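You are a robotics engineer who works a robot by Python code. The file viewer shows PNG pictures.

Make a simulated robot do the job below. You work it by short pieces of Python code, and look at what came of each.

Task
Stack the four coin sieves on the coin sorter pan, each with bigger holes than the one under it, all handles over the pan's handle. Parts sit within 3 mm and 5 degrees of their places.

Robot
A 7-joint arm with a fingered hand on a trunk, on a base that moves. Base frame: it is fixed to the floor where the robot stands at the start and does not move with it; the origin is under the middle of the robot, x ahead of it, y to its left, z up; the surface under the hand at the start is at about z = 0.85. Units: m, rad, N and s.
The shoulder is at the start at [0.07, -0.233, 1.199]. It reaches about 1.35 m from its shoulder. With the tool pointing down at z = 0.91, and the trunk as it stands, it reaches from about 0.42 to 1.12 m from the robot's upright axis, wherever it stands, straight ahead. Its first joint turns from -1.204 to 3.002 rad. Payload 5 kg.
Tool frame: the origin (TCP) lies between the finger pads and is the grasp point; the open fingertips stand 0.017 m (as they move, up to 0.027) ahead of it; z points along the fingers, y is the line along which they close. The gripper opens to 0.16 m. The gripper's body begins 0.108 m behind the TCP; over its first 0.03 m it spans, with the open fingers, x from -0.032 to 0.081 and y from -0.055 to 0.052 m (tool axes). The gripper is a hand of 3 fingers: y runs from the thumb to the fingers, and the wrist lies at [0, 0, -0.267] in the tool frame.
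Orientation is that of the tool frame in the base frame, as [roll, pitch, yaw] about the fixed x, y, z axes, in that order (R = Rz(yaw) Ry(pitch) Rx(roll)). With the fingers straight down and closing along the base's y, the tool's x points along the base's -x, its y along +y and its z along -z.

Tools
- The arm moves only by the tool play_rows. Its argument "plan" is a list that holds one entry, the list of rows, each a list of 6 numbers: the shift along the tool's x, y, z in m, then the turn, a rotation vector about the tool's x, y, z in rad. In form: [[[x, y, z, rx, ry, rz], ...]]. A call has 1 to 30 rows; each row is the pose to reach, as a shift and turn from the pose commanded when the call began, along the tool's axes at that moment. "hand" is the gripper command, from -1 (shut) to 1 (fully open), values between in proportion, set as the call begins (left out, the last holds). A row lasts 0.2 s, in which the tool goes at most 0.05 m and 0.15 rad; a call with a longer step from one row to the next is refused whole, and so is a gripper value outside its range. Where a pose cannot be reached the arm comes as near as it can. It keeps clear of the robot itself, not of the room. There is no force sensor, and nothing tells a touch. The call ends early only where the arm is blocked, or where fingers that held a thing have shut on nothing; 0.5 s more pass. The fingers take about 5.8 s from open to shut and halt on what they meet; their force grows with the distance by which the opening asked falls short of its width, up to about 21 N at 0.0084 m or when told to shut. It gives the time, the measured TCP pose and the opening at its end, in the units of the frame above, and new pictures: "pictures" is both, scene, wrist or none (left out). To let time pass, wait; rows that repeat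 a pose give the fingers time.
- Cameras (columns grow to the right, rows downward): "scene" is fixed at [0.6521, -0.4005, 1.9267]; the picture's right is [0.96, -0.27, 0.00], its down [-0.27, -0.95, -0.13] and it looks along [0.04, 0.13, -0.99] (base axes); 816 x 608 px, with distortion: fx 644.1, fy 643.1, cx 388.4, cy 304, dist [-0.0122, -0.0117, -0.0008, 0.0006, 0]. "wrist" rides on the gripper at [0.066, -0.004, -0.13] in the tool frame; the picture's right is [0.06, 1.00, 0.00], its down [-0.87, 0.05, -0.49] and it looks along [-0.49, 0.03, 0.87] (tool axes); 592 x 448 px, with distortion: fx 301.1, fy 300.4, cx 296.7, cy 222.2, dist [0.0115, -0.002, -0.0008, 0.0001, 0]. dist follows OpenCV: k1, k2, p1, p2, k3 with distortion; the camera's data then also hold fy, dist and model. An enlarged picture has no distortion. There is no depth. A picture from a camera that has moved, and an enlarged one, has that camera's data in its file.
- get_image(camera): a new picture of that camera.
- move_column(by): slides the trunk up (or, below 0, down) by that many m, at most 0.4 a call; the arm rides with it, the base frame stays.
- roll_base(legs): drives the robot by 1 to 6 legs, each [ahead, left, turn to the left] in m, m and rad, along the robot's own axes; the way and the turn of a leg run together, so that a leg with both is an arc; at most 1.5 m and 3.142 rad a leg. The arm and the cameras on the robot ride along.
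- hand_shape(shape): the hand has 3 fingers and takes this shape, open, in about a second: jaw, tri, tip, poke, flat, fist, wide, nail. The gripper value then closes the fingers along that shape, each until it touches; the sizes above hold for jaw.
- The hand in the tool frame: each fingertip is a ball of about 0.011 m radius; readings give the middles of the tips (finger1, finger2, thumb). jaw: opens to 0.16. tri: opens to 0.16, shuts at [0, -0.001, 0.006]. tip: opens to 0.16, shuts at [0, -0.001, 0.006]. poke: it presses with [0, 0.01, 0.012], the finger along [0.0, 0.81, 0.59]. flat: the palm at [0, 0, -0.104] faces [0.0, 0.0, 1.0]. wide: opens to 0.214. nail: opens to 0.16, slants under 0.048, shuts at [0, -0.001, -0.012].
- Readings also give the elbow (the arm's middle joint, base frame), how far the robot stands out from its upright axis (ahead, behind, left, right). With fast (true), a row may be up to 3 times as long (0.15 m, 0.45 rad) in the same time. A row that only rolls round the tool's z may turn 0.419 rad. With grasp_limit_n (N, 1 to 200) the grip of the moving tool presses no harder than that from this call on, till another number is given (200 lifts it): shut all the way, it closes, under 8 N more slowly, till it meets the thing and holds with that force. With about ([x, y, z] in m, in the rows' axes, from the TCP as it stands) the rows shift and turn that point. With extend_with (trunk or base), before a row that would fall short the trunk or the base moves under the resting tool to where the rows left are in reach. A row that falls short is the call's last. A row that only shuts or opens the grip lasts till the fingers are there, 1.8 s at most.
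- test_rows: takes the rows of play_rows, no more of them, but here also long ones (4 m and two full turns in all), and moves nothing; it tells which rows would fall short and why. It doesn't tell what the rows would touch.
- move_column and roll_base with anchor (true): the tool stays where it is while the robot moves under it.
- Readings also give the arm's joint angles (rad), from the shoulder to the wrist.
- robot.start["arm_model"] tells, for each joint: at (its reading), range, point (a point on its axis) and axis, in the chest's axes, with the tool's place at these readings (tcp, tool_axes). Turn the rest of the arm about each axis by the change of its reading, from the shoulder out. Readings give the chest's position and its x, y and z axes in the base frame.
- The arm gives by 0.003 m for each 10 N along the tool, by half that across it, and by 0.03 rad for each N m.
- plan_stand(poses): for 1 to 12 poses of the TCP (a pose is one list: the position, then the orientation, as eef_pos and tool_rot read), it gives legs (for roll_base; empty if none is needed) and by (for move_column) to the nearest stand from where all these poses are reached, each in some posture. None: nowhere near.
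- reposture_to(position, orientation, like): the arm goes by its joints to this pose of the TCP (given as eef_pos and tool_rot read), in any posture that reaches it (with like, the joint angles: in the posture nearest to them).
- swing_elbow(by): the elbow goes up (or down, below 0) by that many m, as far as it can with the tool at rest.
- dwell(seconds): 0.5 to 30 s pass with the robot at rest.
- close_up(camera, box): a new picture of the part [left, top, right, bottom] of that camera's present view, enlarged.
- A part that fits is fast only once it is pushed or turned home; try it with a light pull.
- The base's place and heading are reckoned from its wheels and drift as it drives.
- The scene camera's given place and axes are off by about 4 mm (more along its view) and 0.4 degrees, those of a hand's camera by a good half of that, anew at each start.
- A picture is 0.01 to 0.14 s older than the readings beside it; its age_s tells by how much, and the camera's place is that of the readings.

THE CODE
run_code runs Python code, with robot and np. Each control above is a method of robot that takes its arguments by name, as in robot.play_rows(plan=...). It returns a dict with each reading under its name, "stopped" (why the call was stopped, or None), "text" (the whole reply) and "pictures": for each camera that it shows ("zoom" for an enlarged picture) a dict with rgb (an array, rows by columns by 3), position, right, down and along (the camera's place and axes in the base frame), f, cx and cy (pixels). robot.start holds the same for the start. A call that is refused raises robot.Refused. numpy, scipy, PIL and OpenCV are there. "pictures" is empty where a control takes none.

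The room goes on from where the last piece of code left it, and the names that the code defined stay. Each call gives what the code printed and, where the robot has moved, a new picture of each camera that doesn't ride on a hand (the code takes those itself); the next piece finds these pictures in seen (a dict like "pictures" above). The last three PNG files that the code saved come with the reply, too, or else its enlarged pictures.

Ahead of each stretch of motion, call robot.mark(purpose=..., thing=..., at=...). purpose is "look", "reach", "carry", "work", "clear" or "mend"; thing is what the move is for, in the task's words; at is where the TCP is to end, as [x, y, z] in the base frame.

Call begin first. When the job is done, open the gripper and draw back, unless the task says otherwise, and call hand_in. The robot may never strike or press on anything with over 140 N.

Request:
begin()

```text
The code runs in /workdir/runs/start0.
time: 0.0
eef_pos: [0.466, -0.6522, 1.1721]
tool_rot: [-3.14, -0.003, -3.141]
width: 0.16
shape: jaw
fingertips: [[0.0152, 0.0904, 0.0074], [-0.0143, 0.0904, 0.0072], [-0.0003, -0.0919, 0.0044]]
joint angles: [0.229, 2.258, -0.117, 2.002, -1.4, 0.663, 0.367]
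elbow: [0.027, -0.6675, 1.5537]
trunk travel left (down, up): [-0.589, 0.351]
robot x, y, heading: [-0.0012, -0.0011, 0.001]
stands out: [0.521, 0.28, 0.28, 0.774]
chest position: [0.0016, -0.0072, 1.1973]
chest axes: [[1.0, 0.0, -0.0016], [0.0, 1.0, 0.0057], [0.0016, -0.0057, 1.0]]
at 0 s; pictures: scene
```

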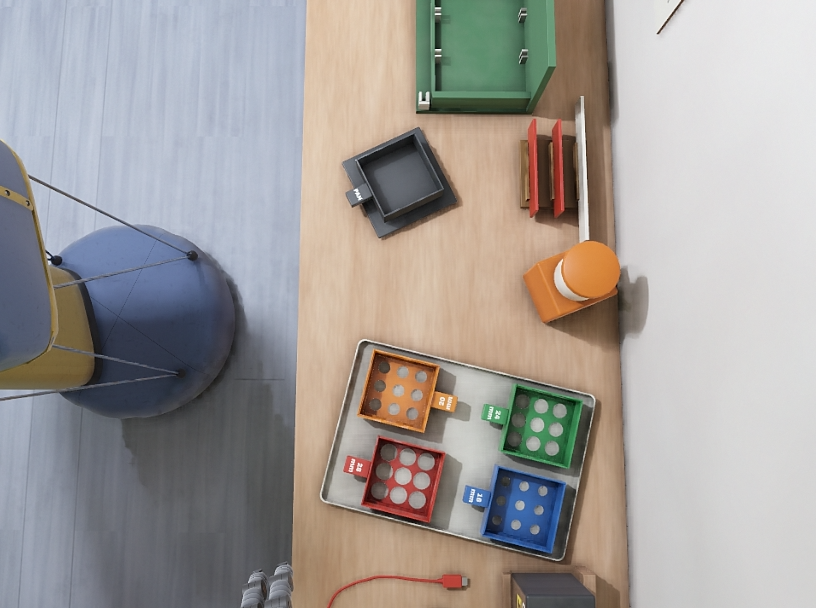

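```python
from PIL import Image
print(robot.start.keys())
print(robot.start['arm_model'])
r=robot.close_up(camera='scene',box=[330,330,480,450]); z1=r['pictures']['zoom']; Image.fromarray(z1['rgb']).save('a.png')
print(r['text']); print({k:v for k,v in z1.items() if k!='rgb'}, z1['rgb'].shape)
r=robot.close_up(camera='scene',box=[325,115,475,245]); z2=r['pictures']['zoom']; Image.fromarray(z2['rgb']).save('b.png')
r=robot.close_up(camera='scene',box=[310,330,620,570]); z3=r['pictures']['zoom']; Image.fromarray(z3['rgb']).save('c.png')
```

```text
dict_keys(['stopped', 'text', 'time', 'eef_pos', 'tool_rot', 'width', 'shape', 'fingertips', 'joint angles', 'elbow', 'trunk travel left (down, up)', 'robot x, y, heading', 'stands out', 'chest position', 'chest axes', 'pictures', 'arm_model'])
{'at': [0.22829, 2.25863, -0.11764, 2.00189, -1.40045, 0.66253, 0.36634], 'range': [[-1.15192, 2.96706], [-0.40143, 2.56563], [-2.56563, 2.56563], [0.03491, 2.51327], [-1.46608, 1.46608], [-2.00713, 2.00713], [-3.00197, 3.00197]], 'point': [[0.068, -0.1384, 0.0014], [0.068, -0.2264, 0.0019], [0.0437, -0.356, 0.1068], [0.024, -0.6611, 0.3568], [0.4409, -0.5807, 0.3233], [0.4618, -0.6356, 0.2496], [0.4619, -0.6362, 0.1946]], 'axis': [[0.0, -1.0, 0.0057], [-0.9737, -0.0013, -0.2278], [-0.1446, -0.7691, 0.6225], [-0.0605, 0.6349, 0.7703], [0.2813, -0.7296, 0.6234], [0.9336, 0.3583, -0.0018], [0.0021, -0.0105, -0.9999]], 'slides': [False, False, False, False, False, False, False], 'tcp': [0.4623, -0.6384, -0.0171], 'tool_axes': [[-1.0, -0.0002, -0.0021], [-0.0002, 0.9999, -0.0105], [0.0021, -0.0105, -0.9999]]}
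5.03 times; it has an f, cx and cy of its own
{'position': array([ 0.6521, -0.4005,  1.9267]), 'right': array([ 0.9616, -0.2745,  0.    ]), 'down': array([-0.2722, -0.9533, -0.1311]), 'along': array([ 0.036 ,  0.1261, -0.9914]), 'f': 3239.8, 'cx': 324.6, 'cy': -130.9, 'age_s': 0.138} (606, 816, 3)
at 0 s; pictures: a.png, b.png, c.png
```

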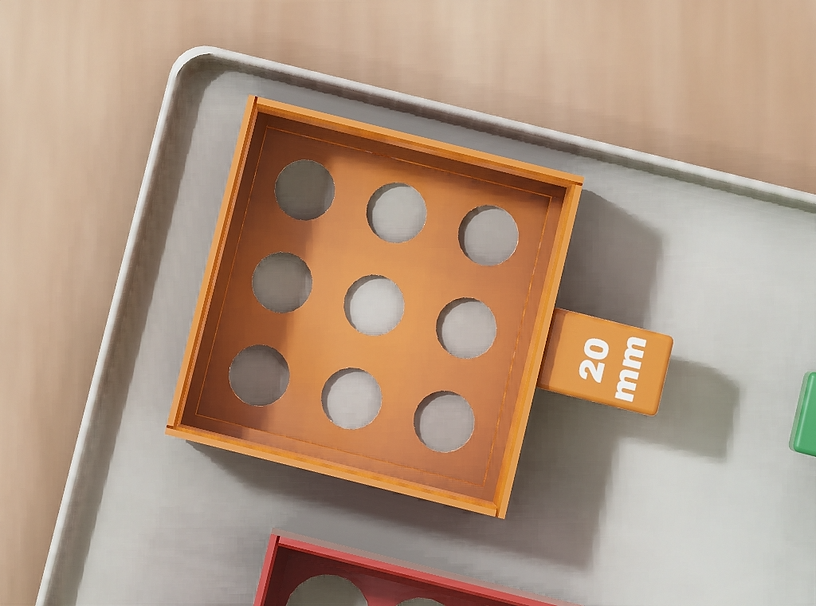

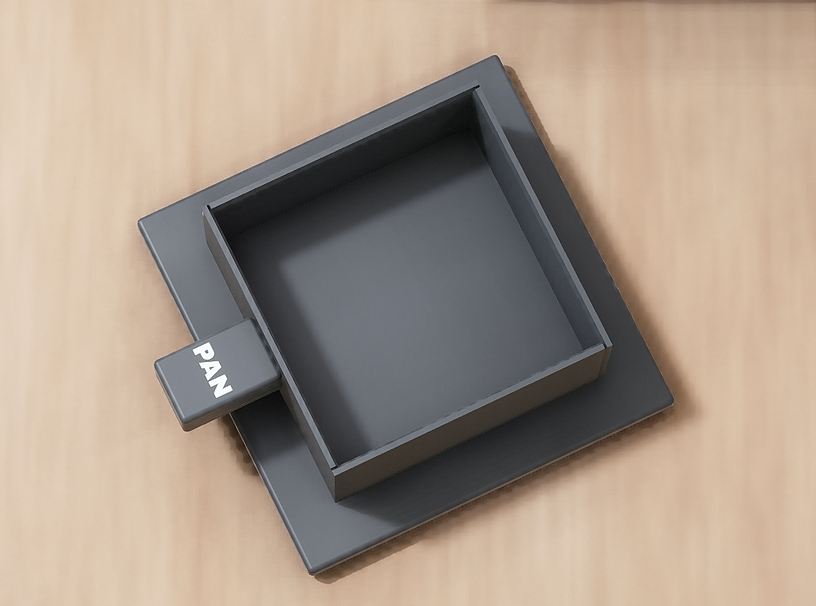

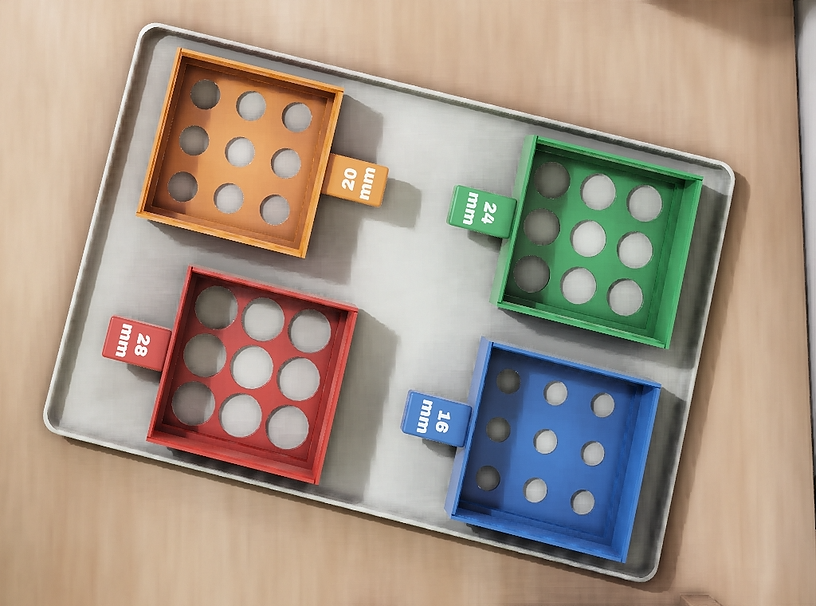

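```python
Z={}
def zoom(name,box,cam='scene'):
    r=robot.close_up(camera=cam,box=box); z=r['pictures']['zoom']; Z[name]=z; Image.fromarray(z['rgb']).save(name+'.png'); return z
Z['orange']=z1; Z['pan']=z2
zoom('blue',[450,460,586,561]);zoom('green',[465,375,601,476]);zoom('red',[330,428,466,529])
for k in Z: print(k,Z[k]['f'],Z[k]['cx'],Z[k]['cy'],Z[k]['rgb'].shape)
print(robot.start['pictures'].keys())
```

```text
orange 3239.8 324.6 -130.9 (606, 816, 3)
pan 2991.1 354.3 879.7 (606, 816, 3)
blue 3817.7 -362.6 -927.3 (606, 816, 3)
green 3833.8 -454.2 -423.4 (606, 816, 3)
red 3837.0 351.1 -740.8 (606, 816, 3)
dict_keys(['scene', 'wrist'])
at 0 s; pictures: blue.png, green.png, red.png
```

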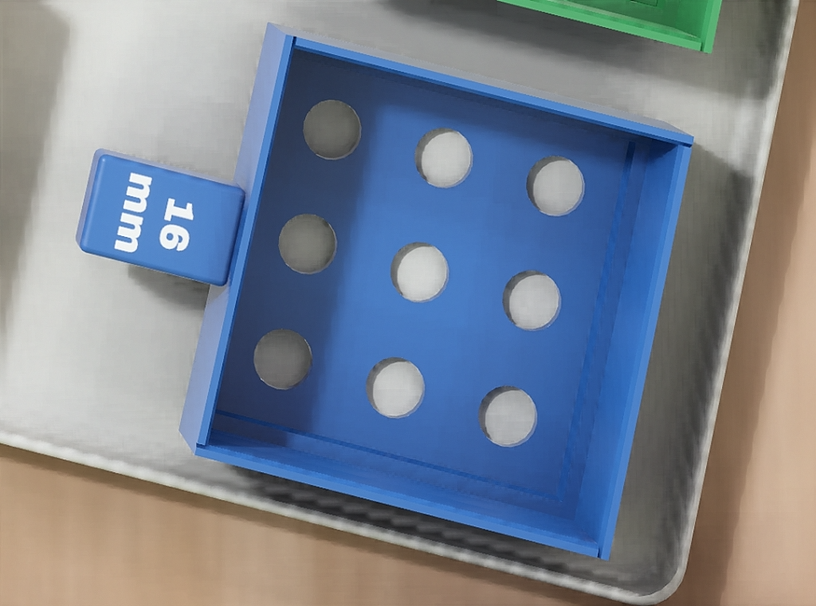

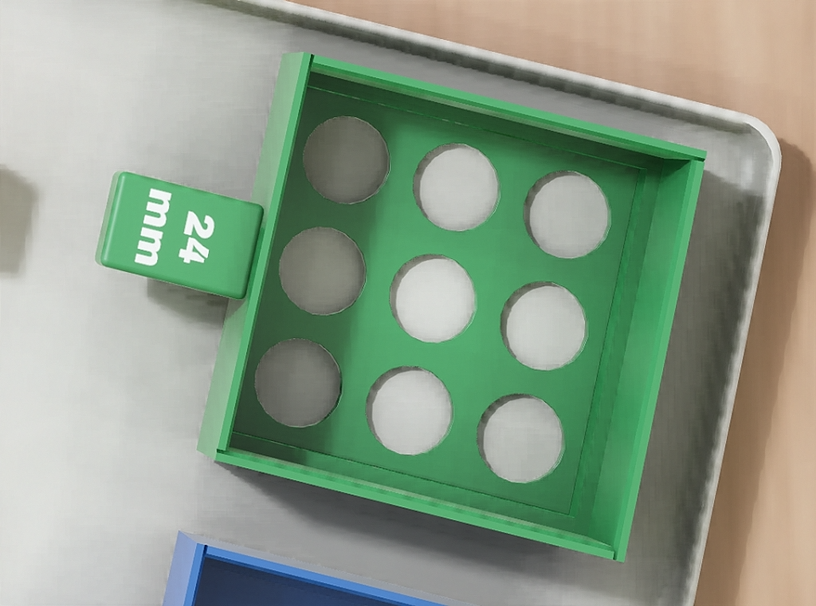

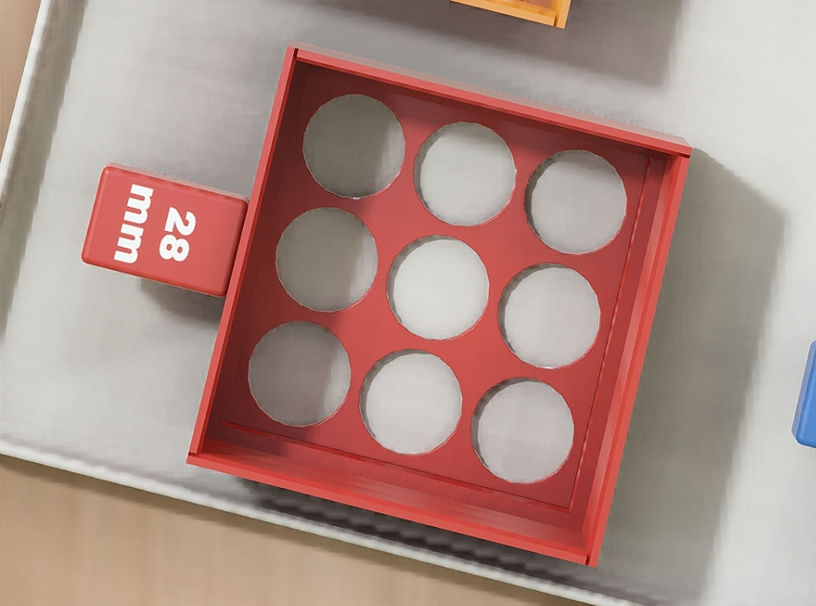

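```python
r=robot.get_image(camera='wrist'); w0=r['pictures']['wrist']; Image.fromarray(w0['rgb']).save('w0.png')
print({k:v for k,v in w0.items() if k!='rgb'})
s0=robot.start['pictures']['scene'];print({k:v for k,v in s0.items() if k!='rgb'})
```

```text
{'position': array([ 0.4014, -0.6573,  1.3019]), 'right': array([-6.18e-02,  9.98e-01,  8.00e-04]), 'down': array([0.8697, 0.0535, 0.4907]), 'along': array([ 0.4898,  0.0311, -0.8713]), 'f': 301.1, 'cx': 296.7, 'cy': 222.2, 'fy': 300.4, 'dist': array([ 0.0115, -0.002 , -0.0008,  0.0001,  0.    ]), 'model': 'radial', 'age_s': 0.139}
{'position': array([ 0.6521, -0.4005,  1.9267]), 'right': array([ 0.9616, -0.2745,  0.    ]), 'down': array([-0.2722, -0.9533, -0.1311]), 'along': array([ 0.036 ,  0.1261, -0.9914]), 'f': 644.1, 'cx': 388.4, 'cy': 304.0, 'fy': 643.1, 'dist': array([-0.0122, -0.0117, -0.0008,  0.0006,  0.    ]), 'model': 'radial', 'age_s': 0.138}
at 0 s; pictures: w0.png
```

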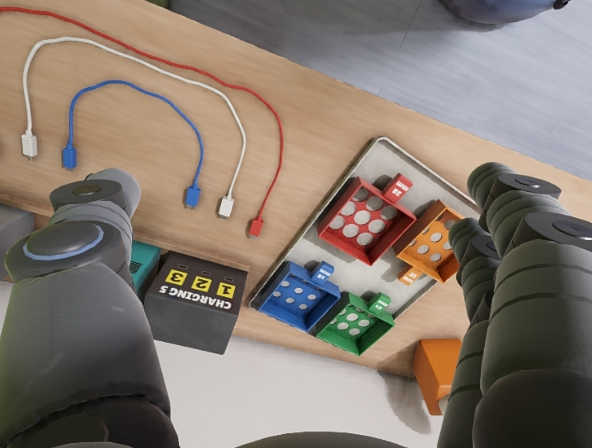

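```python
zoom('wred',[310,165,430,275],'wrist');zoom('wblue',[245,250,355,340],'wrist');zoom('wgreen',[300,280,410,365],'wrist')
for k in Z: print(k,Z[k]['f'],Z[k]['cx'],Z[k]['cy'],Z[k]['rgb'].shape)
```

```text
orange 3239.8 324.6 -130.9 (606, 816, 3)
pan 2991.1 354.3 879.7 (606, 816, 3)
blue 3817.7 -362.6 -927.3 (606, 816, 3)
green 3833.8 -454.2 -423.4 (606, 816, 3)
red 3837.0 351.1 -740.8 (606, 816, 3)
wred 1230.2 -2.9 234.0 (450, 592, 3)
wblue 1504.5 279.4 -139.2 (450, 592, 3)
wgreen 1593.7 -12.0 -306.3 (450, 592, 3)
at 0 s; pictures: wred.png, wblue.png, wgreen.png
```

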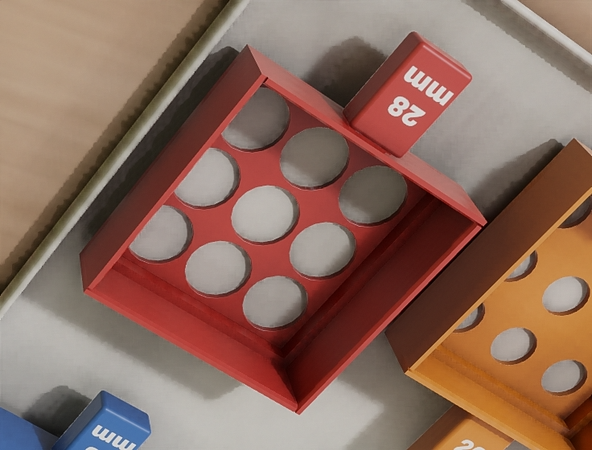

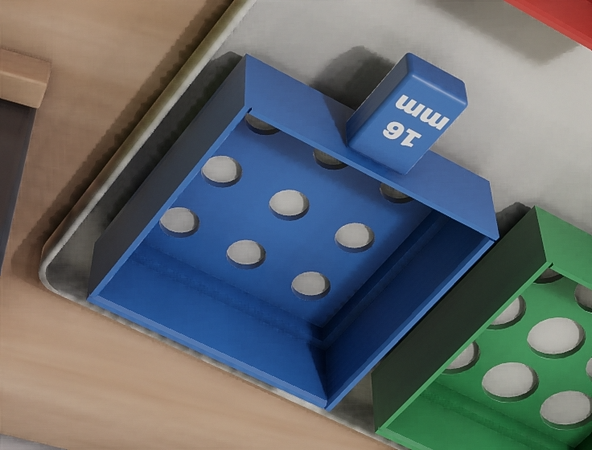

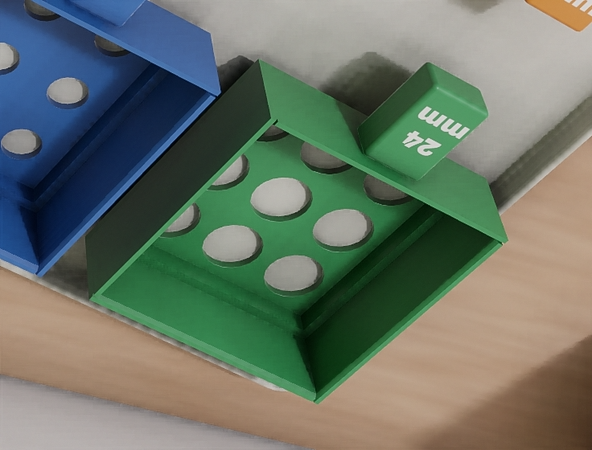

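```python
def ray(z,u,v):
    if 'dist' in z:
        import cv2
        K=np.array([[z['f'],0,z['cx']],[0,z['fy'],z['cy']],[0,0,1]])
        x,y=cv2.undistortPoints(np.array([[[u,v]]],float),K,z['dist'])[0,0]
    else: x=(u-z['cx'])/z['f']; y=(v-z['cy'])/z['f']
    d=z['along']+x*z['right']+y*z['down']; return np.array(z['position']),d/np.linalg.norm(d)
def atz(z,u,v,h):
    p,d=ray(z,u,v); return p+d*(h-p[2])/d[2]
def tri(obs):
    A=np.zeros((3,3));b=np.zeros(3);rs=[ray(*o) for o in obs]
    for p,d in rs:
        M=np.eye(3)-np.outer(d,d);A+=M;b+=M@p
    X=np.linalg.solve(A,b); return X,[np.linalg.norm(np.cross(X-p,d)) for p,d in rs]
def proj(z,X):
    X=np.atleast_2d(X)-z['position']; c=np.stack([X@z['right'],X@z['down'],X@z['along']],1)
    if 'dist' in z:
        import cv2
        K=np.array([[z['f'],0,z['cx']],[0,z['fy'],z['cy']],[0,0,1]])
        return cv2.projectPoints(c,np.zeros(3),np.zeros(3),K,z['dist'])[0][:,0]
    return np.stack([z['cx']+z['f']*c[:,0]/c[:,2],z['cy']+z['f']*c[:,1]/c[:,2]],1)
np.set_printoptions(precision=4,suppress=True,linewidth=150)
# corners: handle side +y (top-left), handle side -y (bottom-left), far -y, far +y
C={'red':([(289,46),(187,463),(597,567),(692,149)],[(487,222),(266,74),(83,291),(298,414)]),
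'blue':([(287,35),(195,455),(609,559),(694,138)],[(498,238),(245,107),(87,301),(327,410)]),
'green':([(304,52),(215,461),(624,562),(707,151)],[(509,241),(272,118),(89,300),(318,404)])}
for k,(a,b) in C.items():
    P=[]
    for p,q in zip(a,b):
        X,e=tri([(Z[k],*p),(Z['w'+k],*q)]);P.append(X);print(k,X,np.round(e,4))
    P=np.array(P);print([np.linalg.norm(P[i]-P[(i+1)%4]) for i in range(4)],P.mean(0))
print('wall bottom')
print(tri([(Z['blue'],268,23),(Z['wblue'],489,182)]),tri([(Z['blue'],180,430),(Z['wblue'],247,54)]))
print(tri([(Z['green'],283,55),(Z['wgreen'],486,179)]),tri([(Z['green'],198,447),(Z['wgreen'],258,59)]))
print('holes')
print(tri([(Z['blue'],419,272),(Z['wblue'],289,205)]),tri([(Z['green'],432,298),(Z['wgreen'],281,199)]),tri([(Z['red'],437,287),(Z['wred'],265,215)]))
print('handle top')
for p,q in [((101,150),(467,102)),((80,249),(410,72)),((226,285),(350,143)),((245,189),(407,173))]: print(tri([(Z['blue'],*p),(Z['wblue'],*q)]))
```

```text
red [ 0.6138 -0.4633  0.8997] [0.0037 0.0037]
red [ 0.5595 -0.5571  0.9027] [0.0044 0.0044]
red [ 0.6549 -0.6117  0.8969] [0.0043 0.0043]
red [ 0.7085 -0.5173  0.8976] [0.0041 0.0041]
[np.float64(0.10837776256465194), np.float64(0.11009753815235011), np.float64(0.10855505071455734), np.float64(0.10904119627604385)] [ 0.6342 -0.5373  0.8992]
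blue [ 0.7817 -0.5583  0.8976] [0.0042 0.0042]
blue [ 0.7276 -0.6527  0.8977] [0.0046 0.0046]
blue [ 0.8237 -0.707   0.8957] [0.0048 0.0048]
blue [ 0.8774 -0.6129  0.8951] [0.0044 0.0044]
[np.float64(0.10882009046296967), np.float64(0.11039331954808533), np.float64(0.10841163660489292), np.float64(0.11015449439104429)] [ 0.8026 -0.6327  0.8965]
green [ 0.8462 -0.4444  0.8978] [0.0042 0.0042]
green [ 0.7919 -0.5392  0.8978] [0.0045 0.0045]
green [ 0.888  -0.5933  0.8965] [0.0045 0.0045]
green [ 0.9419 -0.4983  0.8964] [0.0044 0.0044]
[np.float64(0.10926661537148846), np.float64(0.11022005889709124), np.float64(0.10926020055000771), np.float64(0.10982611104363046)] [ 0.867  -0.5188  0.8971]
wall bottom
(array([ 0.7813, -0.5583,  0.8684]), [np.float64(0.004437286230206349), np.float64(0.004437286230206525)]) (array([ 0.7277, -0.6528,  0.8678]), [np.float64(0.004817352130389225), np.float64(0.004817352130389179)])
(array([ 0.846 , -0.4448,  0.8685]), [np.float64(0.00430841633804133), np.float64(0.004308416338041352)]) (array([ 0.793 , -0.539 ,  0.8671]), [np.float64(0.004194323747301003), np.float64(0.004194323747300847)])
holes
(array([ 0.8022, -0.6326,  0.8628]), [np.float64(0.004579855399718704), np.float64(0.004579855399718751)]) (array([ 0.8667, -0.5188,  0.8631]), [np.float64(0.004335502406863362), np.float64(0.004335502406863353)]) (array([ 0.6338, -0.5373,  0.8655]), [np.float64(0.003910810665105516), np.float64(0.003910810665105204)])
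handle top
(array([ 0.727 , -0.5749,  0.8896]), [np.float64(0.003656128921032699), np.float64(0.003656128921032851)])
(array([ 0.714 , -0.5968,  0.8916]), [np.float64(0.004173062423827338), np.float64(0.004173062423827278)])
(array([ 0.7481, -0.6153,  0.8899]), [np.float64(0.005229188063186821), np.float64(0.005229188063186807)])
(array([ 0.7601, -0.5936,  0.8903]), [np.float64(0.004888034461342336), np.float64(0.004888034461342561)])
at 0 s; pictures: none, as the robot has not moved
```

```python
zoom('f1',[0,140,220,448],'wrist');zoom('f2',[400,140,592,448],'wrist');zoom('f3',[200,520,336,608],'scene')
```

```text
at 0 s; pictures: f1.png, f2.png, f3.png
```

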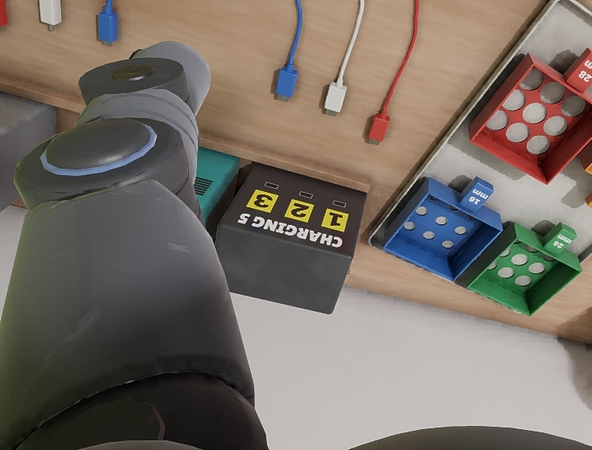

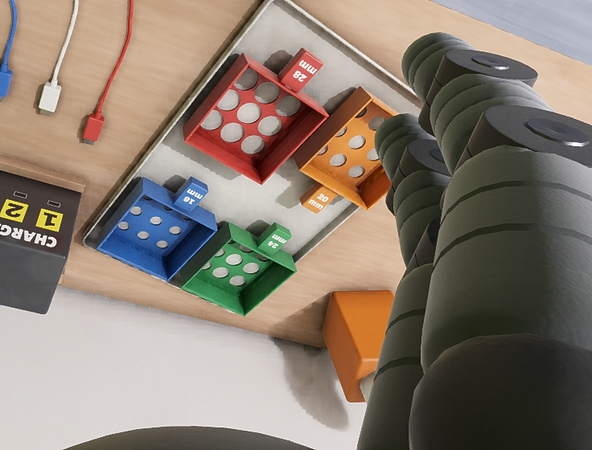

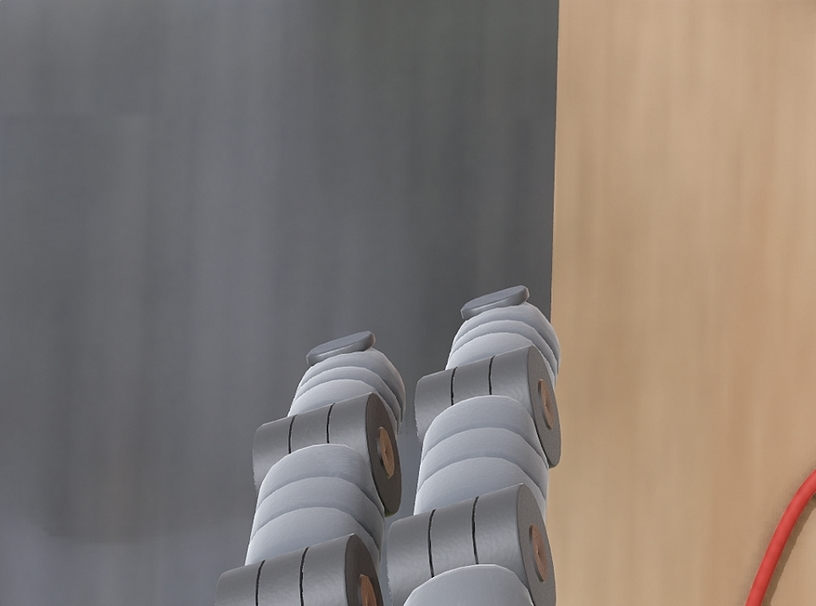

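```python
from scipy.spatial.transform import Rotation as Rot
def pose(r): return np.array(r['eef_pos']),Rot.from_euler('xyz',r['tool_rot']).as_matrix()
p0,R0=pose(robot.start)
def tool_plane(z,u,v,x,p=p0,R=R0):
    o,d=ray(z,u,v); o=R.T@(o-p); d=R.T@d; return o+d*(x-o[0])/d[0]
print('finger joints',tool_plane(Z['f2'],490,63,0.027),tool_plane(Z['f2'],558,132,0.028))
print('scene',tool_plane(Z['f3'],547,403,-0.027),tool_plane(Z['f3'],539,552,-0.028))
print('thumb joints',tool_plane(Z['f1'],132,73,0.012),tool_plane(Z['f1'],99,146,0.015))
tips=np.array(robot.start['fingertips'])
print(proj(Z['f2'],p0+tips@R0.T),proj(Z['f1'],p0+tips@R0.T),proj(Z['f3'],p0+tips@R0.T))
print('tray corner',tri([(Z['blue'],668,600),(Z['wblue'],41,278)]))
print('pan')
pc=[(203,207),(334,476),(613,345),(480,82)]
for h in [0.89,0.9,0.91]:
    P=np.array([atz(Z['pan'],*c,h) for c in pc]);print(h,[round(np.linalg.norm(P[i]-P[(i+1)%4]),4) for i in range(4)],P.mean(0),np.degrees(np.arctan2(*((P[2]+P[3]-P[0]-P[1])[[1,0]]))))
oc=[(504,519),(583,177),(250,96),(166,433)]
P=np.array([atz(Z['orange'],*c,0.898) for c in oc]);print([round(np.linalg.norm(P[i]-P[(i+1)%4]),4) for i in range(4)],P.mean(0),np.degrees(np.arctan2(*((P[2]+P[3]-P[0]-P[1])[[1,0]]))))
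zoom('t1',[70,150,169,225],'wrist');zoom('t2',[435,150,565,260],'wrist');zoom('t3',[330,120,430,200],'wrist');
```

```text
finger joints [ 0.027   0.0845 -0.0233] [ 0.028   0.0712 -0.0608]
scene [-0.027   0.0807 -0.0224] [-0.028   0.0668 -0.0623]
thumb joints [ 0.012  -0.0852 -0.0188] [ 0.015  -0.0674 -0.0582]
[[ 430.1375   61.9623]
 [ 400.5122  137.5799]
 [-121.3808   78.0242]] [[715.412   62.0887]
 [685.8    137.672 ]
 [164.1436  78.1433]] [[ 342.2557  369.6254]
 [ 492.3734  325.1248]
 [ 668.4691 1351.4228]]
tray corner (array([ 0.8399, -0.7286,  0.8693]), [np.float64(0.0053988262534098025), np.float64(0.00539882625340996)])
pan
0.89 [np.float64(0.1102), np.float64(0.1109), np.float64(0.1091), np.float64(0.1106)] [ 0.7681 -0.0637  0.89  ] 9.546321908388196
0.9 [np.float64(0.1091), np.float64(0.1098), np.float64(0.1081), np.float64(0.1095)] [ 0.767 -0.067  0.9  ] 9.54632190838823
0.91 [np.float64(0.1081), np.float64(0.1087), np.float64(0.107), np.float64(0.1085)] [ 0.7659 -0.0702  0.91  ] 9.546321908388238
[np.float64(0.1094), np.float64(0.1085), np.float64(0.1086), np.float64(0.1089)] [ 0.6669 -0.4071  0.898 ] 150.20892349002432
at 0 s; pictures: t1.png, t2.png, t3.png
```

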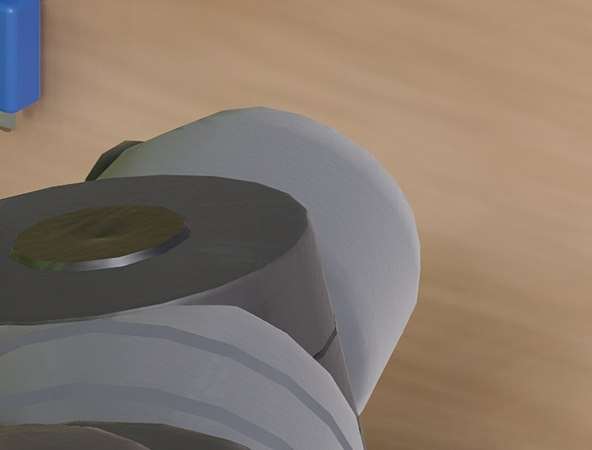

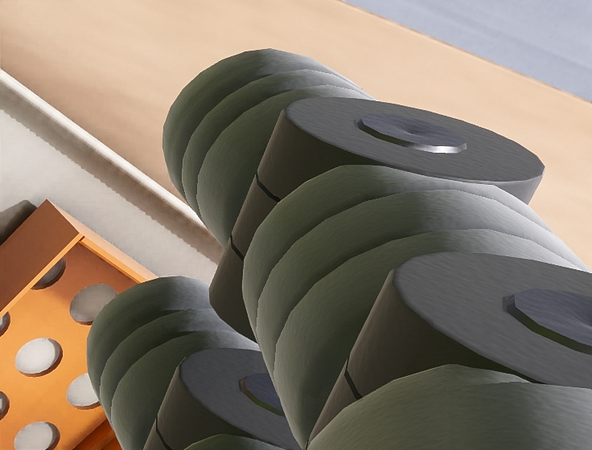

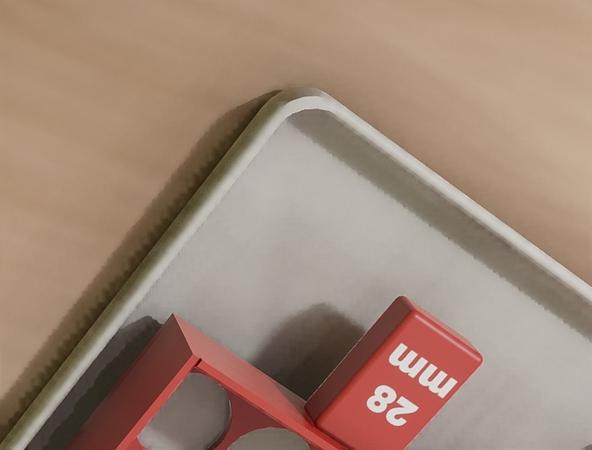

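```python
zoom('pan6',[325,125,461,226])
for k in ['wred','wblue','wgreen','t1','t2','t3','f1','f2']: Z[k]['tool']=(p0,R0)
def Rtool(yaw_y_deg):
    a=np.radians(yaw_y_deg); y=np.array([np.cos(a),np.sin(a),0]); z=np.array([0,0,-1.]); return np.stack([np.cross(y,z),y,z],1)
def rel(pa,Ra,pb,Rb): return list(Ra.T@(pb-pa))+list(Rot.from_matrix(Ra.T@Rb).as_rotvec())
route=[([0.8165,-0.6084,0.96],-29.7),([0.8165,-0.6084,0.897],-29.7),([0.8165,-0.6084,0.99],-29.7),([0.763,-0.038,0.99],9.5),([0.763,-0.038,0.925],9.5),([0.763,-0.038,1.0],9.5),([0.71,-0.23,1.0],80),([0.653,-0.431,0.97],150.3),([0.653,-0.431,0.897],150.3),([0.653,-0.431,1.0],150.3),([0.71,-0.23,1.0],80),([0.763,-0.038,1.08],9.5),([0.862,-0.516,0.897],60.3),([0.762,-0.066,1.05],99.5),([0.63,-0.534,0.897],60.3),([0.762,-0.066,1.1],99.5)]
rows=[rel(p0,R0,np.array(p),Rtool(a)) for p,a in route]
print(robot.test_rows(plan=[rows])['text'])
print(robot.test_rows(plan=[rows[:1]]))
for n,(u,v,h) in {'orange thing':(524,273,0.87),'orange top':(556,275,1.05),'toolbox':(417,112,0.86),'toolbox2':(530,112,0.86),'charger':(512,573,0.9),'charger2':(592,575,0.9)}.items(): print(n,atz(s0,u,v,h))
```

```text
Traceback (most recent call last):
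  File "code8", line 9, in <module>
    print(robot.test_rows(plan=[rows])['text'])
          ~~~~~~~~~~~~~~~^^^^^^^^^^^^^
Refused: row 16 goes too far
at 0 s; pictures: scene, pan6.png
```

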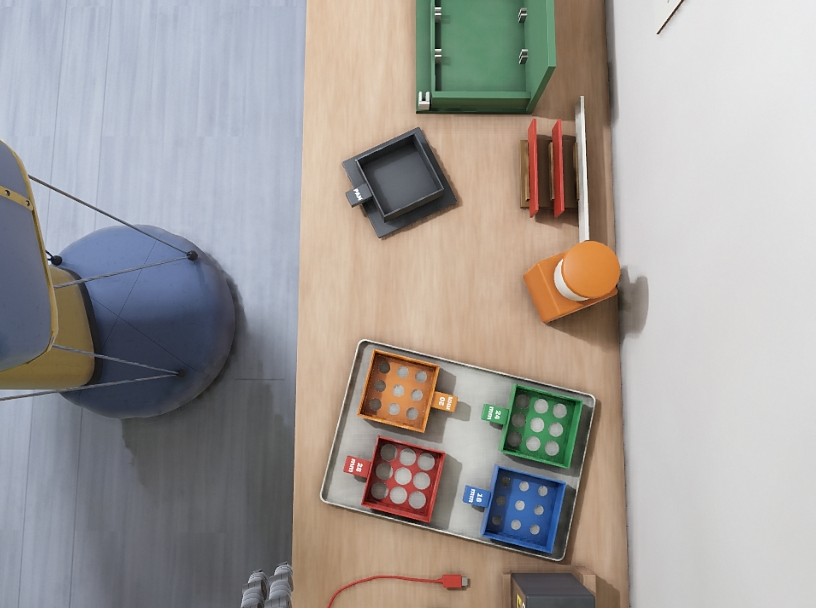

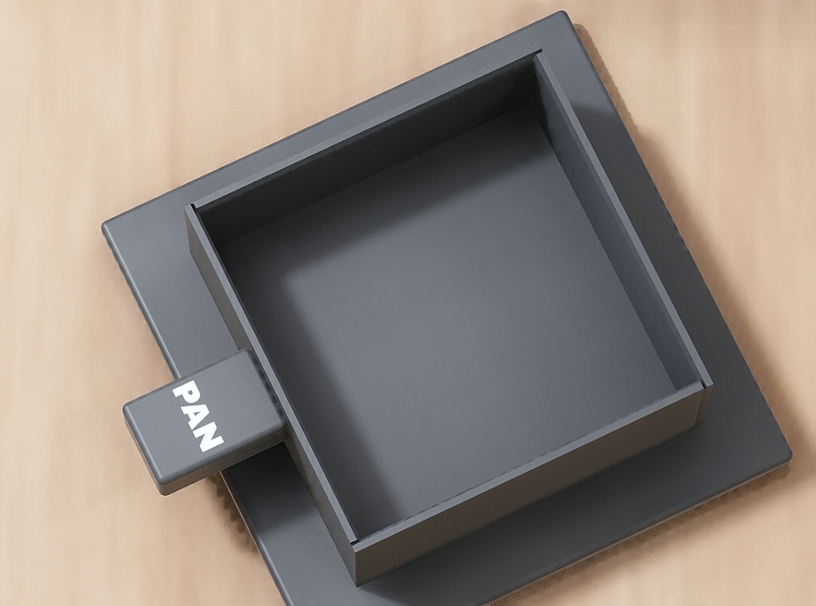

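```python
print(robot.test_rows(plan=[rows[:14]])['text'])
print(robot.test_rows(plan=[rows[:1]]))
for n,(u,v,h) in {'orange thing':(524,273,0.87),'orange top':(556,275,1.05),'toolbox':(417,112,0.86),'toolbox2':(530,112,0.86),'charger':(512,573,0.9),'charger2':(592,575,0.9)}.items(): print(n,atz(s0,u,v,h))
print(tri([(s0,593,598),(w0,224,354)]),tri([(s0,512,573),(w0,247,271)]))
```

```text
would fall short: row 4, 5, 6, 7, 12, 13, 14 (row 4: joint 1, 2, 5 at its end (1 is at the shoulder); short by 0.124 m and 0.157 rad; another posture of the arm reaches the last pose; with extend_with the robot looks for a place from which the rows are in reach)
fingertips at the last pose, as now bent (base frame): [[0.732, 0.022, 1.046], [0.762, 0.027, 1.046], [0.777, -0.155, 1.048]]
{'stopped': None, 'text': 'every row is in reach\nfingertips at the last pose, as now bent (base frame): [[0.902, -0.638, 0.955], [0.887, -0.664, 0.955], [0.736, -0.561, 0.957]]', 'every row is in reach': '', 'fingertips at the last pose, as now bent (base frame)': [[0.902, -0.638, 0.955], [0.887, -0.664, 0.955], [0.736, -0.561, 0.957]], 'pictures': {}}
orange thing [ 0.922 -0.278  0.87 ]
orange top [ 0.9177 -0.3137  1.05  ]
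toolbox [0.8313 0.0461 0.86  ]
toolbox2 [ 1.0205 -0.0078  0.86  ]
charger [ 0.7568 -0.7214  0.9   ]
charger2 [ 0.8736 -0.7583  0.9   ]
(array([ 0.8486, -0.7567,  0.973 ]), [np.float64(0.00604307666603432), np.float64(0.006043076666034501)]) (array([ 0.76  , -0.7301,  0.861 ]), [np.float64(0.0033621862658325327), np.float64(0.0033621862658324555)])
at 0 s; pictures: scene
```

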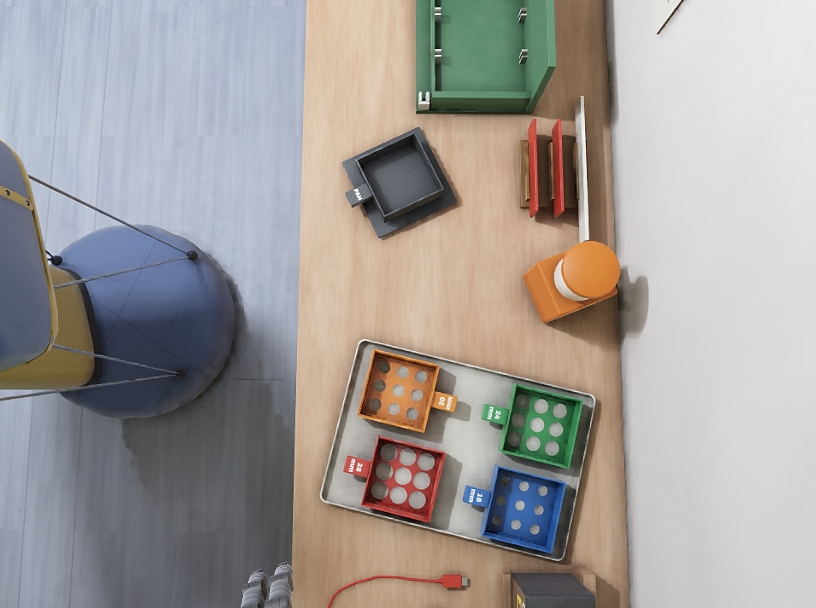

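```python
from scipy.optimize import least_squares
AM=robot.start['arm_model']; qat=np.array(AM['at']); rng=np.array(AM['range']); PT=np.array(AM['point']); AX=np.array(AM['axis']); AX/=np.linalg.norm(AX,axis=1)[:,None]
chest=np.array(robot.start['chest position']); CA=np.array(robot.start['chest axes']).T
def fk(q,dz=0,pts=False):
    R=np.eye(3);t=np.zeros(3);J=[]
    for i in range(7):
        J.append(R@PT[i]+t)
        Ri=Rot.from_rotvec(AX[i]*(q[i]-qat[i])).as_matrix()
        t=t+R@(PT[i]-Ri@PT[i]);R=R@Ri
    c=chest+[0,0,dz]
    p=c+CA@(R@np.array(AM['tcp'])+t);Rt=CA@R@np.array(AM['tool_axes']).T
    if pts: return p,Rt,np.array([c+CA@j for j in J])
    return p,Rt
print(fk(qat,pts=True))
def ik(p,R,q0,dz=0,w=0.002,ref=None):
    mid=rng.mean(1);half=(rng[:,1]-rng[:,0])/2
    def f(q):
        a,B=fk(q,dz);return np.r_[a-p,0.3*Rot.from_matrix(B@R.T).as_rotvec(),w*(((q-mid)/half)**3 if ref is None else q-ref)]
    s=least_squares(f,np.clip(q0,rng[:,0]+1e-3,rng[:,1]-1e-3),bounds=(rng[:,0],rng[:,1]));return s.x,np.linalg.norm(s.fun[:6])
rs=np.random.RandomState(0)
for dz in [0,0.15,0.3]:
  for p,a in [route[1],route[4],route[8],route[15]]:
    sols=[]
    for k in range(8):
        q,e=ik(np.array(p),Rtool(a),qat if k==0 else rs.uniform(rng[:,0],rng[:,1]),dz)
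        if (e<0.002 or k==0) and not any(np.abs(q-s).max()<0.15 for s in sols): sols.append(q);print(dz,p,a,k,np.round(q,2),round(e,3),np.round(fk(q,dz,True)[2][3],2))
print(robot.plan_stand(poses=[list(p)+list(Rot.from_matrix(Rtool(a)).as_euler('xyz')) for p,a in [route[i] for i in (1,3,4,8,12,13,14,15)]])['text'])
```

```text
(array([ 0.4639, -0.6455,  1.1758]), array([[-1.    , -0.0002,  0.0005],
       [-0.0002,  1.    , -0.0048],
       [-0.0005, -0.0048, -1.    ]]), array([[ 0.0696, -0.1456,  1.1978],
       [ 0.0696, -0.2336,  1.1978],
       [ 0.0455, -0.3638,  1.302 ],
       [ 0.0262, -0.6703,  1.5503],
       [ 0.443 , -0.5897,  1.5166],
       [ 0.4638, -0.6442,  1.4425],
       [ 0.4638, -0.6445,  1.3875]]))
0 [0.8165, -0.6084, 0.897] -29.7 0 [-0.91  2.34  0.46  1.43 -1.03  0.52  2.61] 0.0 [ 0.41 -0.63  1.42]
0 [0.763, -0.038, 0.925] 9.5 0 [-1.15  2.57  1.18  1.91 -1.13  0.25  2.76] 0.072 [ 0.52 -0.51  1.38]
0 [0.653, -0.431, 0.897] 150.3 0 [-0.7   2.29  0.44  2.04 -0.98  0.3  -0.09] 0.0 [ 0.34 -0.65  1.47]
0 [0.653, -0.431, 0.897] 150.3 2 [ 2.24 -0.26  2.34  2.05  0.8   0.34  0.43] 0.0 [ 0.52 -0.11  1.52]
0 [0.653, -0.431, 0.897] 150.3 5 [ 2.17  1.04 -2.25  2.02 -1.32  0.2  -0.16] 0.0 [ 0.34 -0.7   1.35]
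0 [0.762, -0.066, 1.1] 99.5 0 [-1.11  2.57  1.45  1.81 -1.47  0.39  1.09] 0.051 [ 0.51 -0.51  1.41]
0 [0.762, -0.066, 1.1] 99.5 7 [ 2.33  0.34 -2.18  1.73 -1.15  0.66  1.14] 0.0 [ 0.48 -0.39  1.56]
0.15 [0.8165, -0.6084, 0.897] -29.7 0 [ 1.71  0.97 -2.03  1.32 -1.26  0.16  2.44] 0.0 [ 0.41 -0.68  1.38]
0.15 [0.763, -0.038, 0.925] 9.5 0 [-1.15  2.57  0.89  1.97 -0.79  0.12  2.75] 0.111 [ 0.52 -0.52  1.52]
0.15 [0.763, -0.038, 0.925] 9.5 1 [ 1.78  0.36 -2.03  1.71 -1.17  0.14  2.74] 0.0 [ 0.6  -0.4   1.44]
0.15 [0.653, -0.431, 0.897] 150.3 0 [-0.97  2.31  0.43  1.99 -0.82  0.12 -0.09] 0.0 [ 0.41 -0.64  1.54]
0.15 [0.653, -0.431, 0.897] 150.3 6 [ 1.99 -0.24  2.37  1.99  0.8   0.12  0.46] 0.0 [ 0.58 -0.12  1.55]
0.15 [0.762, -0.066, 1.1] 99.5 0 [-1.15  2.57  1.22  1.88 -1.22  0.28  1.15] 0.052 [ 0.52 -0.51  1.54]
0.15 [0.762, -0.066, 1.1] 99.5 7 [ 2.11  0.37 -2.14  1.78 -1.12  0.42  1.19] 0.0 [ 0.54 -0.41  1.61]
0.3 [0.8165, -0.6084, 0.897] -29.7 0 [ 1.38  0.93 -1.8   1.17 -1.17  0.04  2.35] 0.0 [ 0.43 -0.66  1.42]
0.3 [0.8165, -0.6084, 0.897] -29.7 2 [ 1.49  0.01  2.03  1.18  1.12  0.1  -2.28] 0.0 [ 0.63 -0.27  1.44]
0.3 [0.8165, -0.6084, 0.897] -29.7 3 [ 0.51  0.25  0.37  1.32  0.1  -1.88 -0.02] 0.0 [ 0.36 -0.39  1.04]
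0.3 [0.763, -0.038, 0.925] 9.5 0 [-1.15  2.57  0.64  2.   -0.5   0.02  2.7 ] 0.184 [ 0.52 -0.52  1.67]
0.3 [0.653, -0.431, 0.897] 150.3 0 [ 1.42  1.04 -1.9   1.81 -1.14 -0.18 -0.31] 0.0 [ 0.38 -0.7   1.44]
0.3 [0.653, -0.431, 0.897] 150.3 2 [ 1.71 -0.24  2.35  1.84  0.82 -0.05  0.57] 0.0 [ 0.62 -0.12  1.55]
0.3 [0.762, -0.066, 1.1] 99.5 0 [-1.15  2.57  0.92  1.95 -0.88  0.15  1.17] 0.086 [ 0.52 -0.51  1.68]
0.3 [0.762, -0.066, 1.1] 99.5 3 [ 1.87  0.39 -2.11  1.75 -1.11  0.2   1.17] 0.0 [ 0.58 -0.41  1.64]
legs: []
by: 0.0
at 0 s; pictures: scene
```

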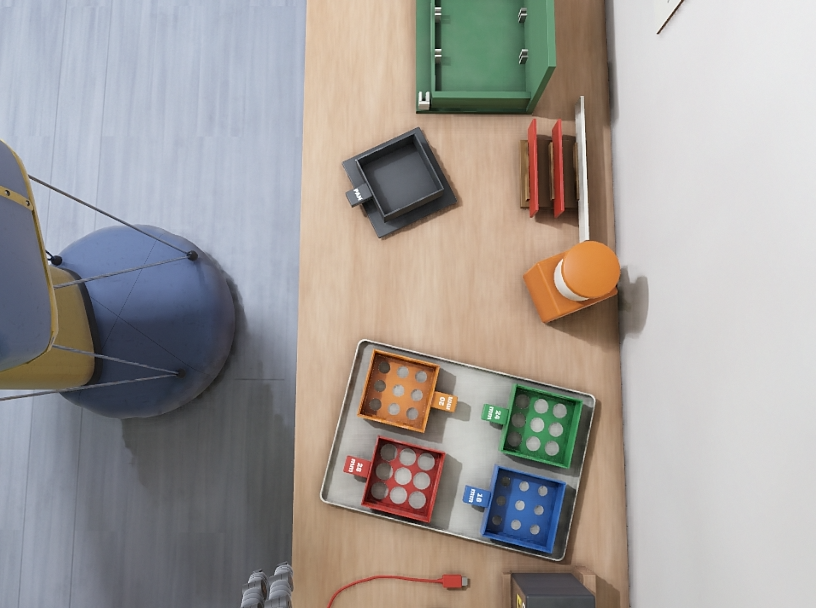

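```python
qB,e=ik(np.array([0.8165,-0.6084,1.0]),Rtool(-29.7),np.array([1.9,0.97,-2.1,1.4,-1.26,0.3,2.44]));print(qB,e)
for s in np.linspace(0,1,9):
    p,R,J=fk(qat+(qB-qat)*s,0,True);print(np.round(p,2),np.round(R[:,2],2),np.round(J[3],2))
print('family B');q=qB
for p,a in route:
    q,e=ik(np.array(p),Rtool(a),q);print(p,a,np.round(q,2),round(e,3))
for th in [0.3,0.4,0.5]:
    print('turn',th);q=qat;Rz=Rot.from_euler('z',-th).as_matrix()
    for p,a in route:
        q,e=ik(Rz@np.array(p),Rz@Rtool(a),q);print(p,a,np.round(q,2),round(e,3),np.round(Rz.T@fk(q,0,True)[2][3],2))
```

```text
[ 2.2247  0.8758 -2.3891  1.3521 -1.3813  0.452   2.4404] 1.755965802791575e-05
[ 0.46 -0.65  1.18] [ 0. -0. -1.] [ 0.03 -0.67  1.55]
[ 0.44 -0.7   1.11] [ 0.08  0.18 -0.98] [-0.02 -0.73  1.45]
[ 0.46 -0.72  1.01] [ 0.13  0.35 -0.93] [-0.02 -0.77  1.34]
[ 0.5  -0.69  0.93] [ 0.12  0.48 -0.87] [ 0.03 -0.79  1.25]
[ 0.57 -0.64  0.87] [ 0.07  0.54 -0.84] [ 0.11 -0.8   1.2 ]
[ 0.64 -0.59  0.84] [-0.    0.53 -0.85] [ 0.2  -0.78  1.19]
[ 0.71 -0.55  0.85] [-0.05  0.43 -0.9 ] [ 0.29 -0.75  1.22]
[ 0.77 -0.56  0.9 ] [-0.06  0.25 -0.97] [ 0.36 -0.7   1.3 ]
[ 0.82 -0.61  1.  ] [ 0.  0. -1.] [ 0.39 -0.65  1.41]
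family B
[0.8165, -0.6084, 0.96] -29.7 [ 2.15  0.91 -2.33  1.36 -1.36  0.4   2.45] 0.0
[0.8165, -0.6084, 0.897] -29.7 [ 2.03  0.94 -2.25  1.37 -1.34  0.32  2.46] 0.0
[0.8165, -0.6084, 0.99] -29.7 [ 2.21  0.88 -2.38  1.36 -1.38  0.44  2.44] 0.0
[0.763, -0.038, 0.99] 9.5 [ 2.13  0.34 -2.08  1.75 -1.18  0.46  2.77] 0.0
[0.763, -0.038, 0.925] 9.5 [ 2.03  0.35 -2.06  1.76 -1.17  0.36  2.77] 0.0
[0.763, -0.038, 1.0] 9.5 [ 2.15  0.34 -2.08  1.75 -1.18  0.48  2.77] 0.0
[0.71, -0.23, 1.0] 80 [ 2.26  0.66 -2.21  1.96 -1.21  0.42  1.38] 0.0
[0.653, -0.431, 0.97] 150.3 [ 2.33  1.01 -2.31  2.01 -1.35  0.31 -0.16] 0.0
[0.653, -0.431, 0.897] 150.3 [ 2.17  1.04 -2.25  2.02 -1.32  0.2  -0.16] 0.0
[0.653, -0.431, 1.0] 150.3 [ 2.4   0.99 -2.34  2.   -1.36  0.36 -0.17] 0.0
[0.71, -0.23, 1.0] 80 [ 2.26  0.66 -2.21  1.96 -1.21  0.42  1.38] 0.0
[0.763, -0.038, 1.08] 9.5 [ 2.26  0.32 -2.11  1.71 -1.19  0.61  2.73] 0.0
[0.862, -0.516, 0.897] 60.3 [ 2.02  0.8  -2.27  1.36 -1.27  0.37  1.03] 0.0
[0.762, -0.066, 1.05] 99.5 [ 2.26  0.35 -2.16  1.75 -1.14  0.57  1.17] 0.0
[0.63, -0.534, 0.897] 60.3 [ 2.22  1.21 -2.27  1.96 -1.41  0.17  1.2 ] 0.0
[0.762, -0.066, 1.1] 99.5 [ 2.33  0.34 -2.18  1.73 -1.15  0.66  1.14] 0.0
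turn 0.3
[0.8165, -0.6084, 0.96] -29.7 [-0.33  2.13 -0.12  1.56 -1.07  0.53  2.58] 0.0 [ 0.4  -0.62  1.46]
[0.8165, -0.6084, 0.897] -29.7 [-0.4   2.06 -0.08  1.56 -1.04  0.45  2.59] 0.0 [ 0.41 -0.64  1.42]
[0.8165, -0.6084, 0.99] -29.7 [-0.3   2.17 -0.14  1.55 -1.08  0.57  2.57] 0.0 [ 0.4  -0.61  1.48]
[0.763, -0.038, 0.99] 9.5 [-0.82  2.49  0.8   1.94 -1.12  0.44  2.87] 0.0 [ 0.57 -0.4   1.49]
[0.763, -0.038, 0.925] 9.5 [-0.92  2.48  0.8   1.96 -1.07  0.35  2.89] 0.0 [ 0.6  -0.4   1.46]
[0.763, -0.038, 1.0] 9.5 [-0.81  2.49  0.8   1.94 -1.13  0.45  2.87] 0.0 [ 0.57 -0.4   1.5 ]
[0.71, -0.23, 1.0] 80 [-0.46  2.29  0.39  2.13 -1.06  0.43  1.45] 0.0 [ 0.45 -0.54  1.52]
[0.653, -0.431, 0.97] 150.3 [-0.02  2.18 -0.21  2.16 -1.03  0.38 -0.12] 0.0 [ 0.32 -0.63  1.51]
[0.653, -0.431, 0.897] 150.3 [-0.13  2.11 -0.22  2.16 -0.98  0.26 -0.11] 0.0 [ 0.35 -0.64  1.47]
[0.653, -0.431, 1.0] 150.3 [ 0.01  2.21 -0.2   2.15 -1.05  0.43 -0.13] 0.0 [ 0.3  -0.63  1.53]
[0.71, -0.23, 1.0] 80 [-0.46  2.29  0.39  2.13 -1.07  0.43  1.45] 0.0 [ 0.45 -0.54  1.52]
[0.763, -0.038, 1.08] 9.5 [-0.7   2.52  0.8   1.9  -1.18  0.58  2.83] 0.0 [ 0.54 -0.4   1.54]
[0.862, -0.516, 0.897] 60.3 [-0.58  2.18  0.06  1.58 -0.95  0.49  1.19] 0.0 [ 0.47 -0.58  1.45]
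[0.762, -0.066, 1.05] 99.5 [-0.69  2.49  0.72  1.94 -1.12  0.54  1.25] 0.0 [ 0.53 -0.42  1.54]
[0.63, -0.534, 0.897] 60.3 [ 0.1   2.12 -0.53  2.09 -0.96  0.29  1.25] 0.0 [ 0.28 -0.67  1.48]
[0.762, -0.066, 1.1] 99.5 [-0.62  2.51  0.72  1.91 -1.15  0.62  1.22] 0.0 [ 0.51 -0.41  1.56]
turn 0.4
[0.8165, -0.6084, 0.96] -29.7 [-0.1   2.11 -0.39  1.59 -1.06  0.53  2.57] 0.0 [ 0.4  -0.61  1.47]
[0.8165, -0.6084, 0.897] -29.7 [-0.14  2.03 -0.37  1.59 -1.03  0.45  2.58] 0.0 [ 0.42 -0.63  1.43]
[0.8165, -0.6084, 0.99] -29.7 [-0.09  2.15 -0.39  1.58 -1.07  0.57  2.56] 0.0 [ 0.4  -0.6   1.49]
[0.763, -0.038, 0.99] 9.5 [-0.73  2.4   0.68  2.   -1.11  0.43  2.89] 0.0 [ 0.58 -0.4   1.5 ]
[0.763, -0.038, 0.925] 9.5 [-0.82  2.39  0.68  2.01 -1.06  0.33  2.91] 0.0 [ 0.6  -0.4   1.46]
[0.763, -0.038, 1.0] 9.5 [-0.71  2.4   0.68  2.   -1.11  0.45  2.89] 0.0 [ 0.57 -0.4   1.5 ]
[0.71, -0.23, 1.0] 80 [-0.29  2.24  0.19  2.17 -1.06  0.43  1.45] 0.0 [ 0.45 -0.54  1.52]
[0.653, -0.431, 0.97] 150.3 [ 0.19  2.2  -0.46  2.18 -1.03  0.37 -0.14] 0.0 [ 0.31 -0.63  1.51]
[0.653, -0.431, 0.897] 150.3 [ 0.11  2.12 -0.5   2.19 -0.97  0.25 -0.13] 0.0 [ 0.35 -0.64  1.48]
[0.653, -0.431, 1.0] 150.3 [ 0.21  2.23 -0.43  2.18 -1.05  0.43 -0.15] 0.0 [ 0.3  -0.62  1.53]
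[0.71, -0.23, 1.0] 80 [-0.29  2.24  0.19  2.17 -1.06  0.43  1.45] 0.0 [ 0.45 -0.54  1.52]
[0.763, -0.038, 1.08] 9.5 [-0.6   2.43  0.68  1.96 -1.17  0.57  2.85] 0.0 [ 0.54 -0.4   1.55]
[0.862, -0.516, 0.897] 60.3 [-0.38  2.12 -0.17  1.62 -0.94  0.48  1.18] 0.0 [ 0.47 -0.58  1.45]
[0.762, -0.066, 1.05] 99.5 [-0.58  2.41  0.59  2.   -1.11  0.53  1.27] 0.0 [ 0.54 -0.42  1.54]
[0.63, -0.534, 0.897] 60.3 [ 0.32  2.16 -0.79  2.11 -0.95  0.28  1.22] 0.0 [ 0.28 -0.66  1.48]
[0.762, -0.066, 1.1] 99.5 [-0.51  2.43  0.59  1.97 -1.14  0.61  1.24] 0.0 [ 0.51 -0.42  1.57]
turn 0.5
[0.8165, -0.6084, 0.96] -29.7 [ 0.12  2.12 -0.65  1.61 -1.04  0.53  2.55] 0.0 [ 0.41 -0.6   1.47]
[0.8165, -0.6084, 0.897] -29.7 [ 0.12  2.04 -0.68  1.61 -1.01  0.45  2.56] 0.0 [ 0.42 -0.62  1.43]
[0.8165, -0.6084, 0.99] -29.7 [ 0.12  2.16 -0.64  1.6  -1.05  0.57  2.54] 0.0 [ 0.4  -0.59  1.49]
[0.763, -0.038, 0.99] 9.5 [-0.6   2.31  0.54  2.05 -1.1   0.42  2.91] 0.0 [ 0.58 -0.4   1.5 ]
[0.763, -0.038, 0.925] 9.5 [-0.71  2.29  0.54  2.06 -1.05  0.32  2.92] 0.0 [ 0.61 -0.4   1.47]
[0.763, -0.038, 1.0] 9.5 [-0.59  2.31  0.54  2.05 -1.11  0.44  2.9 ] 0.0 [ 0.58 -0.4   1.51]
[0.71, -0.23, 1.0] 80 [-0.09  2.21 -0.03  2.21 -1.06  0.42  1.44] 0.0 [ 0.45 -0.54  1.53]
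[0.653, -0.431, 0.97] 150.3 [ 0.39  2.24 -0.69  2.2  -1.04  0.37 -0.17] 0.0 [ 0.31 -0.62  1.51]
[0.653, -0.431, 0.897] 150.3 [ 0.34  2.16 -0.76  2.21 -0.96  0.25 -0.16] 0.0 [ 0.34 -0.63  1.48]
[0.653, -0.431, 1.0] 150.3 [ 0.4   2.27 -0.65  2.19 -1.06  0.42 -0.18] 0.0 [ 0.29 -0.61  1.53]
[0.71, -0.23, 1.0] 80 [-0.09  2.21 -0.03  2.21 -1.06  0.42  1.44] 0.0 [ 0.45 -0.54  1.53]
[0.763, -0.038, 1.08] 9.5 [-0.47  2.36  0.53  2.01 -1.16  0.57  2.86] 0.0 [ 0.55 -0.4   1.55]
[0.862, -0.516, 0.897] 60.3 [-0.16  2.1  -0.44  1.64 -0.92  0.48  1.18] 0.0 [ 0.48 -0.57  1.46]
[0.762, -0.066, 1.05] 99.5 [-0.44  2.34  0.43  2.05 -1.1   0.53  1.28] 0.0 [ 0.54 -0.42  1.55]
[0.63, -0.534, 0.897] 60.3 [ 0.51  2.22 -1.01  2.12 -0.95  0.28  1.19] 0.0 [ 0.28 -0.65  1.48]
[0.762, -0.066, 1.1] 99.5 [-0.38  2.37  0.43  2.02 -1.13  0.61  1.25] 0.0 [ 0.52 -0.42  1.57]
at 0 s; pictures: none, as the robot has not moved
```

```python
for th in [0.25,0.3,0.35,0.4,0.45,0.5]:
    Rz=Rot.from_euler('z',-th).as_matrix()
    rows=[rel(p0,R0,Rz@np.array(p),Rz@Rtool(a if a!=9.5 else 7)) for p,a in route]
    print(th,robot.test_rows(plan=[rows[:14]])['text'].split('\n')[0],'|',robot.test_rows(plan=[rows[12:]])['text'].split('\n')[0])
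```

```text
0.25 every row is in reach | every row is in reach
0.3 every row is in reach | every row is in reach
0.35 every row is in reach | every row is in reach
0.4 every row is in reach | every row is in reach
0.45 every row is in reach | every row is in reach
0.5 every row is in reach | every row is in reach
at 0 s; pictures: scene
```

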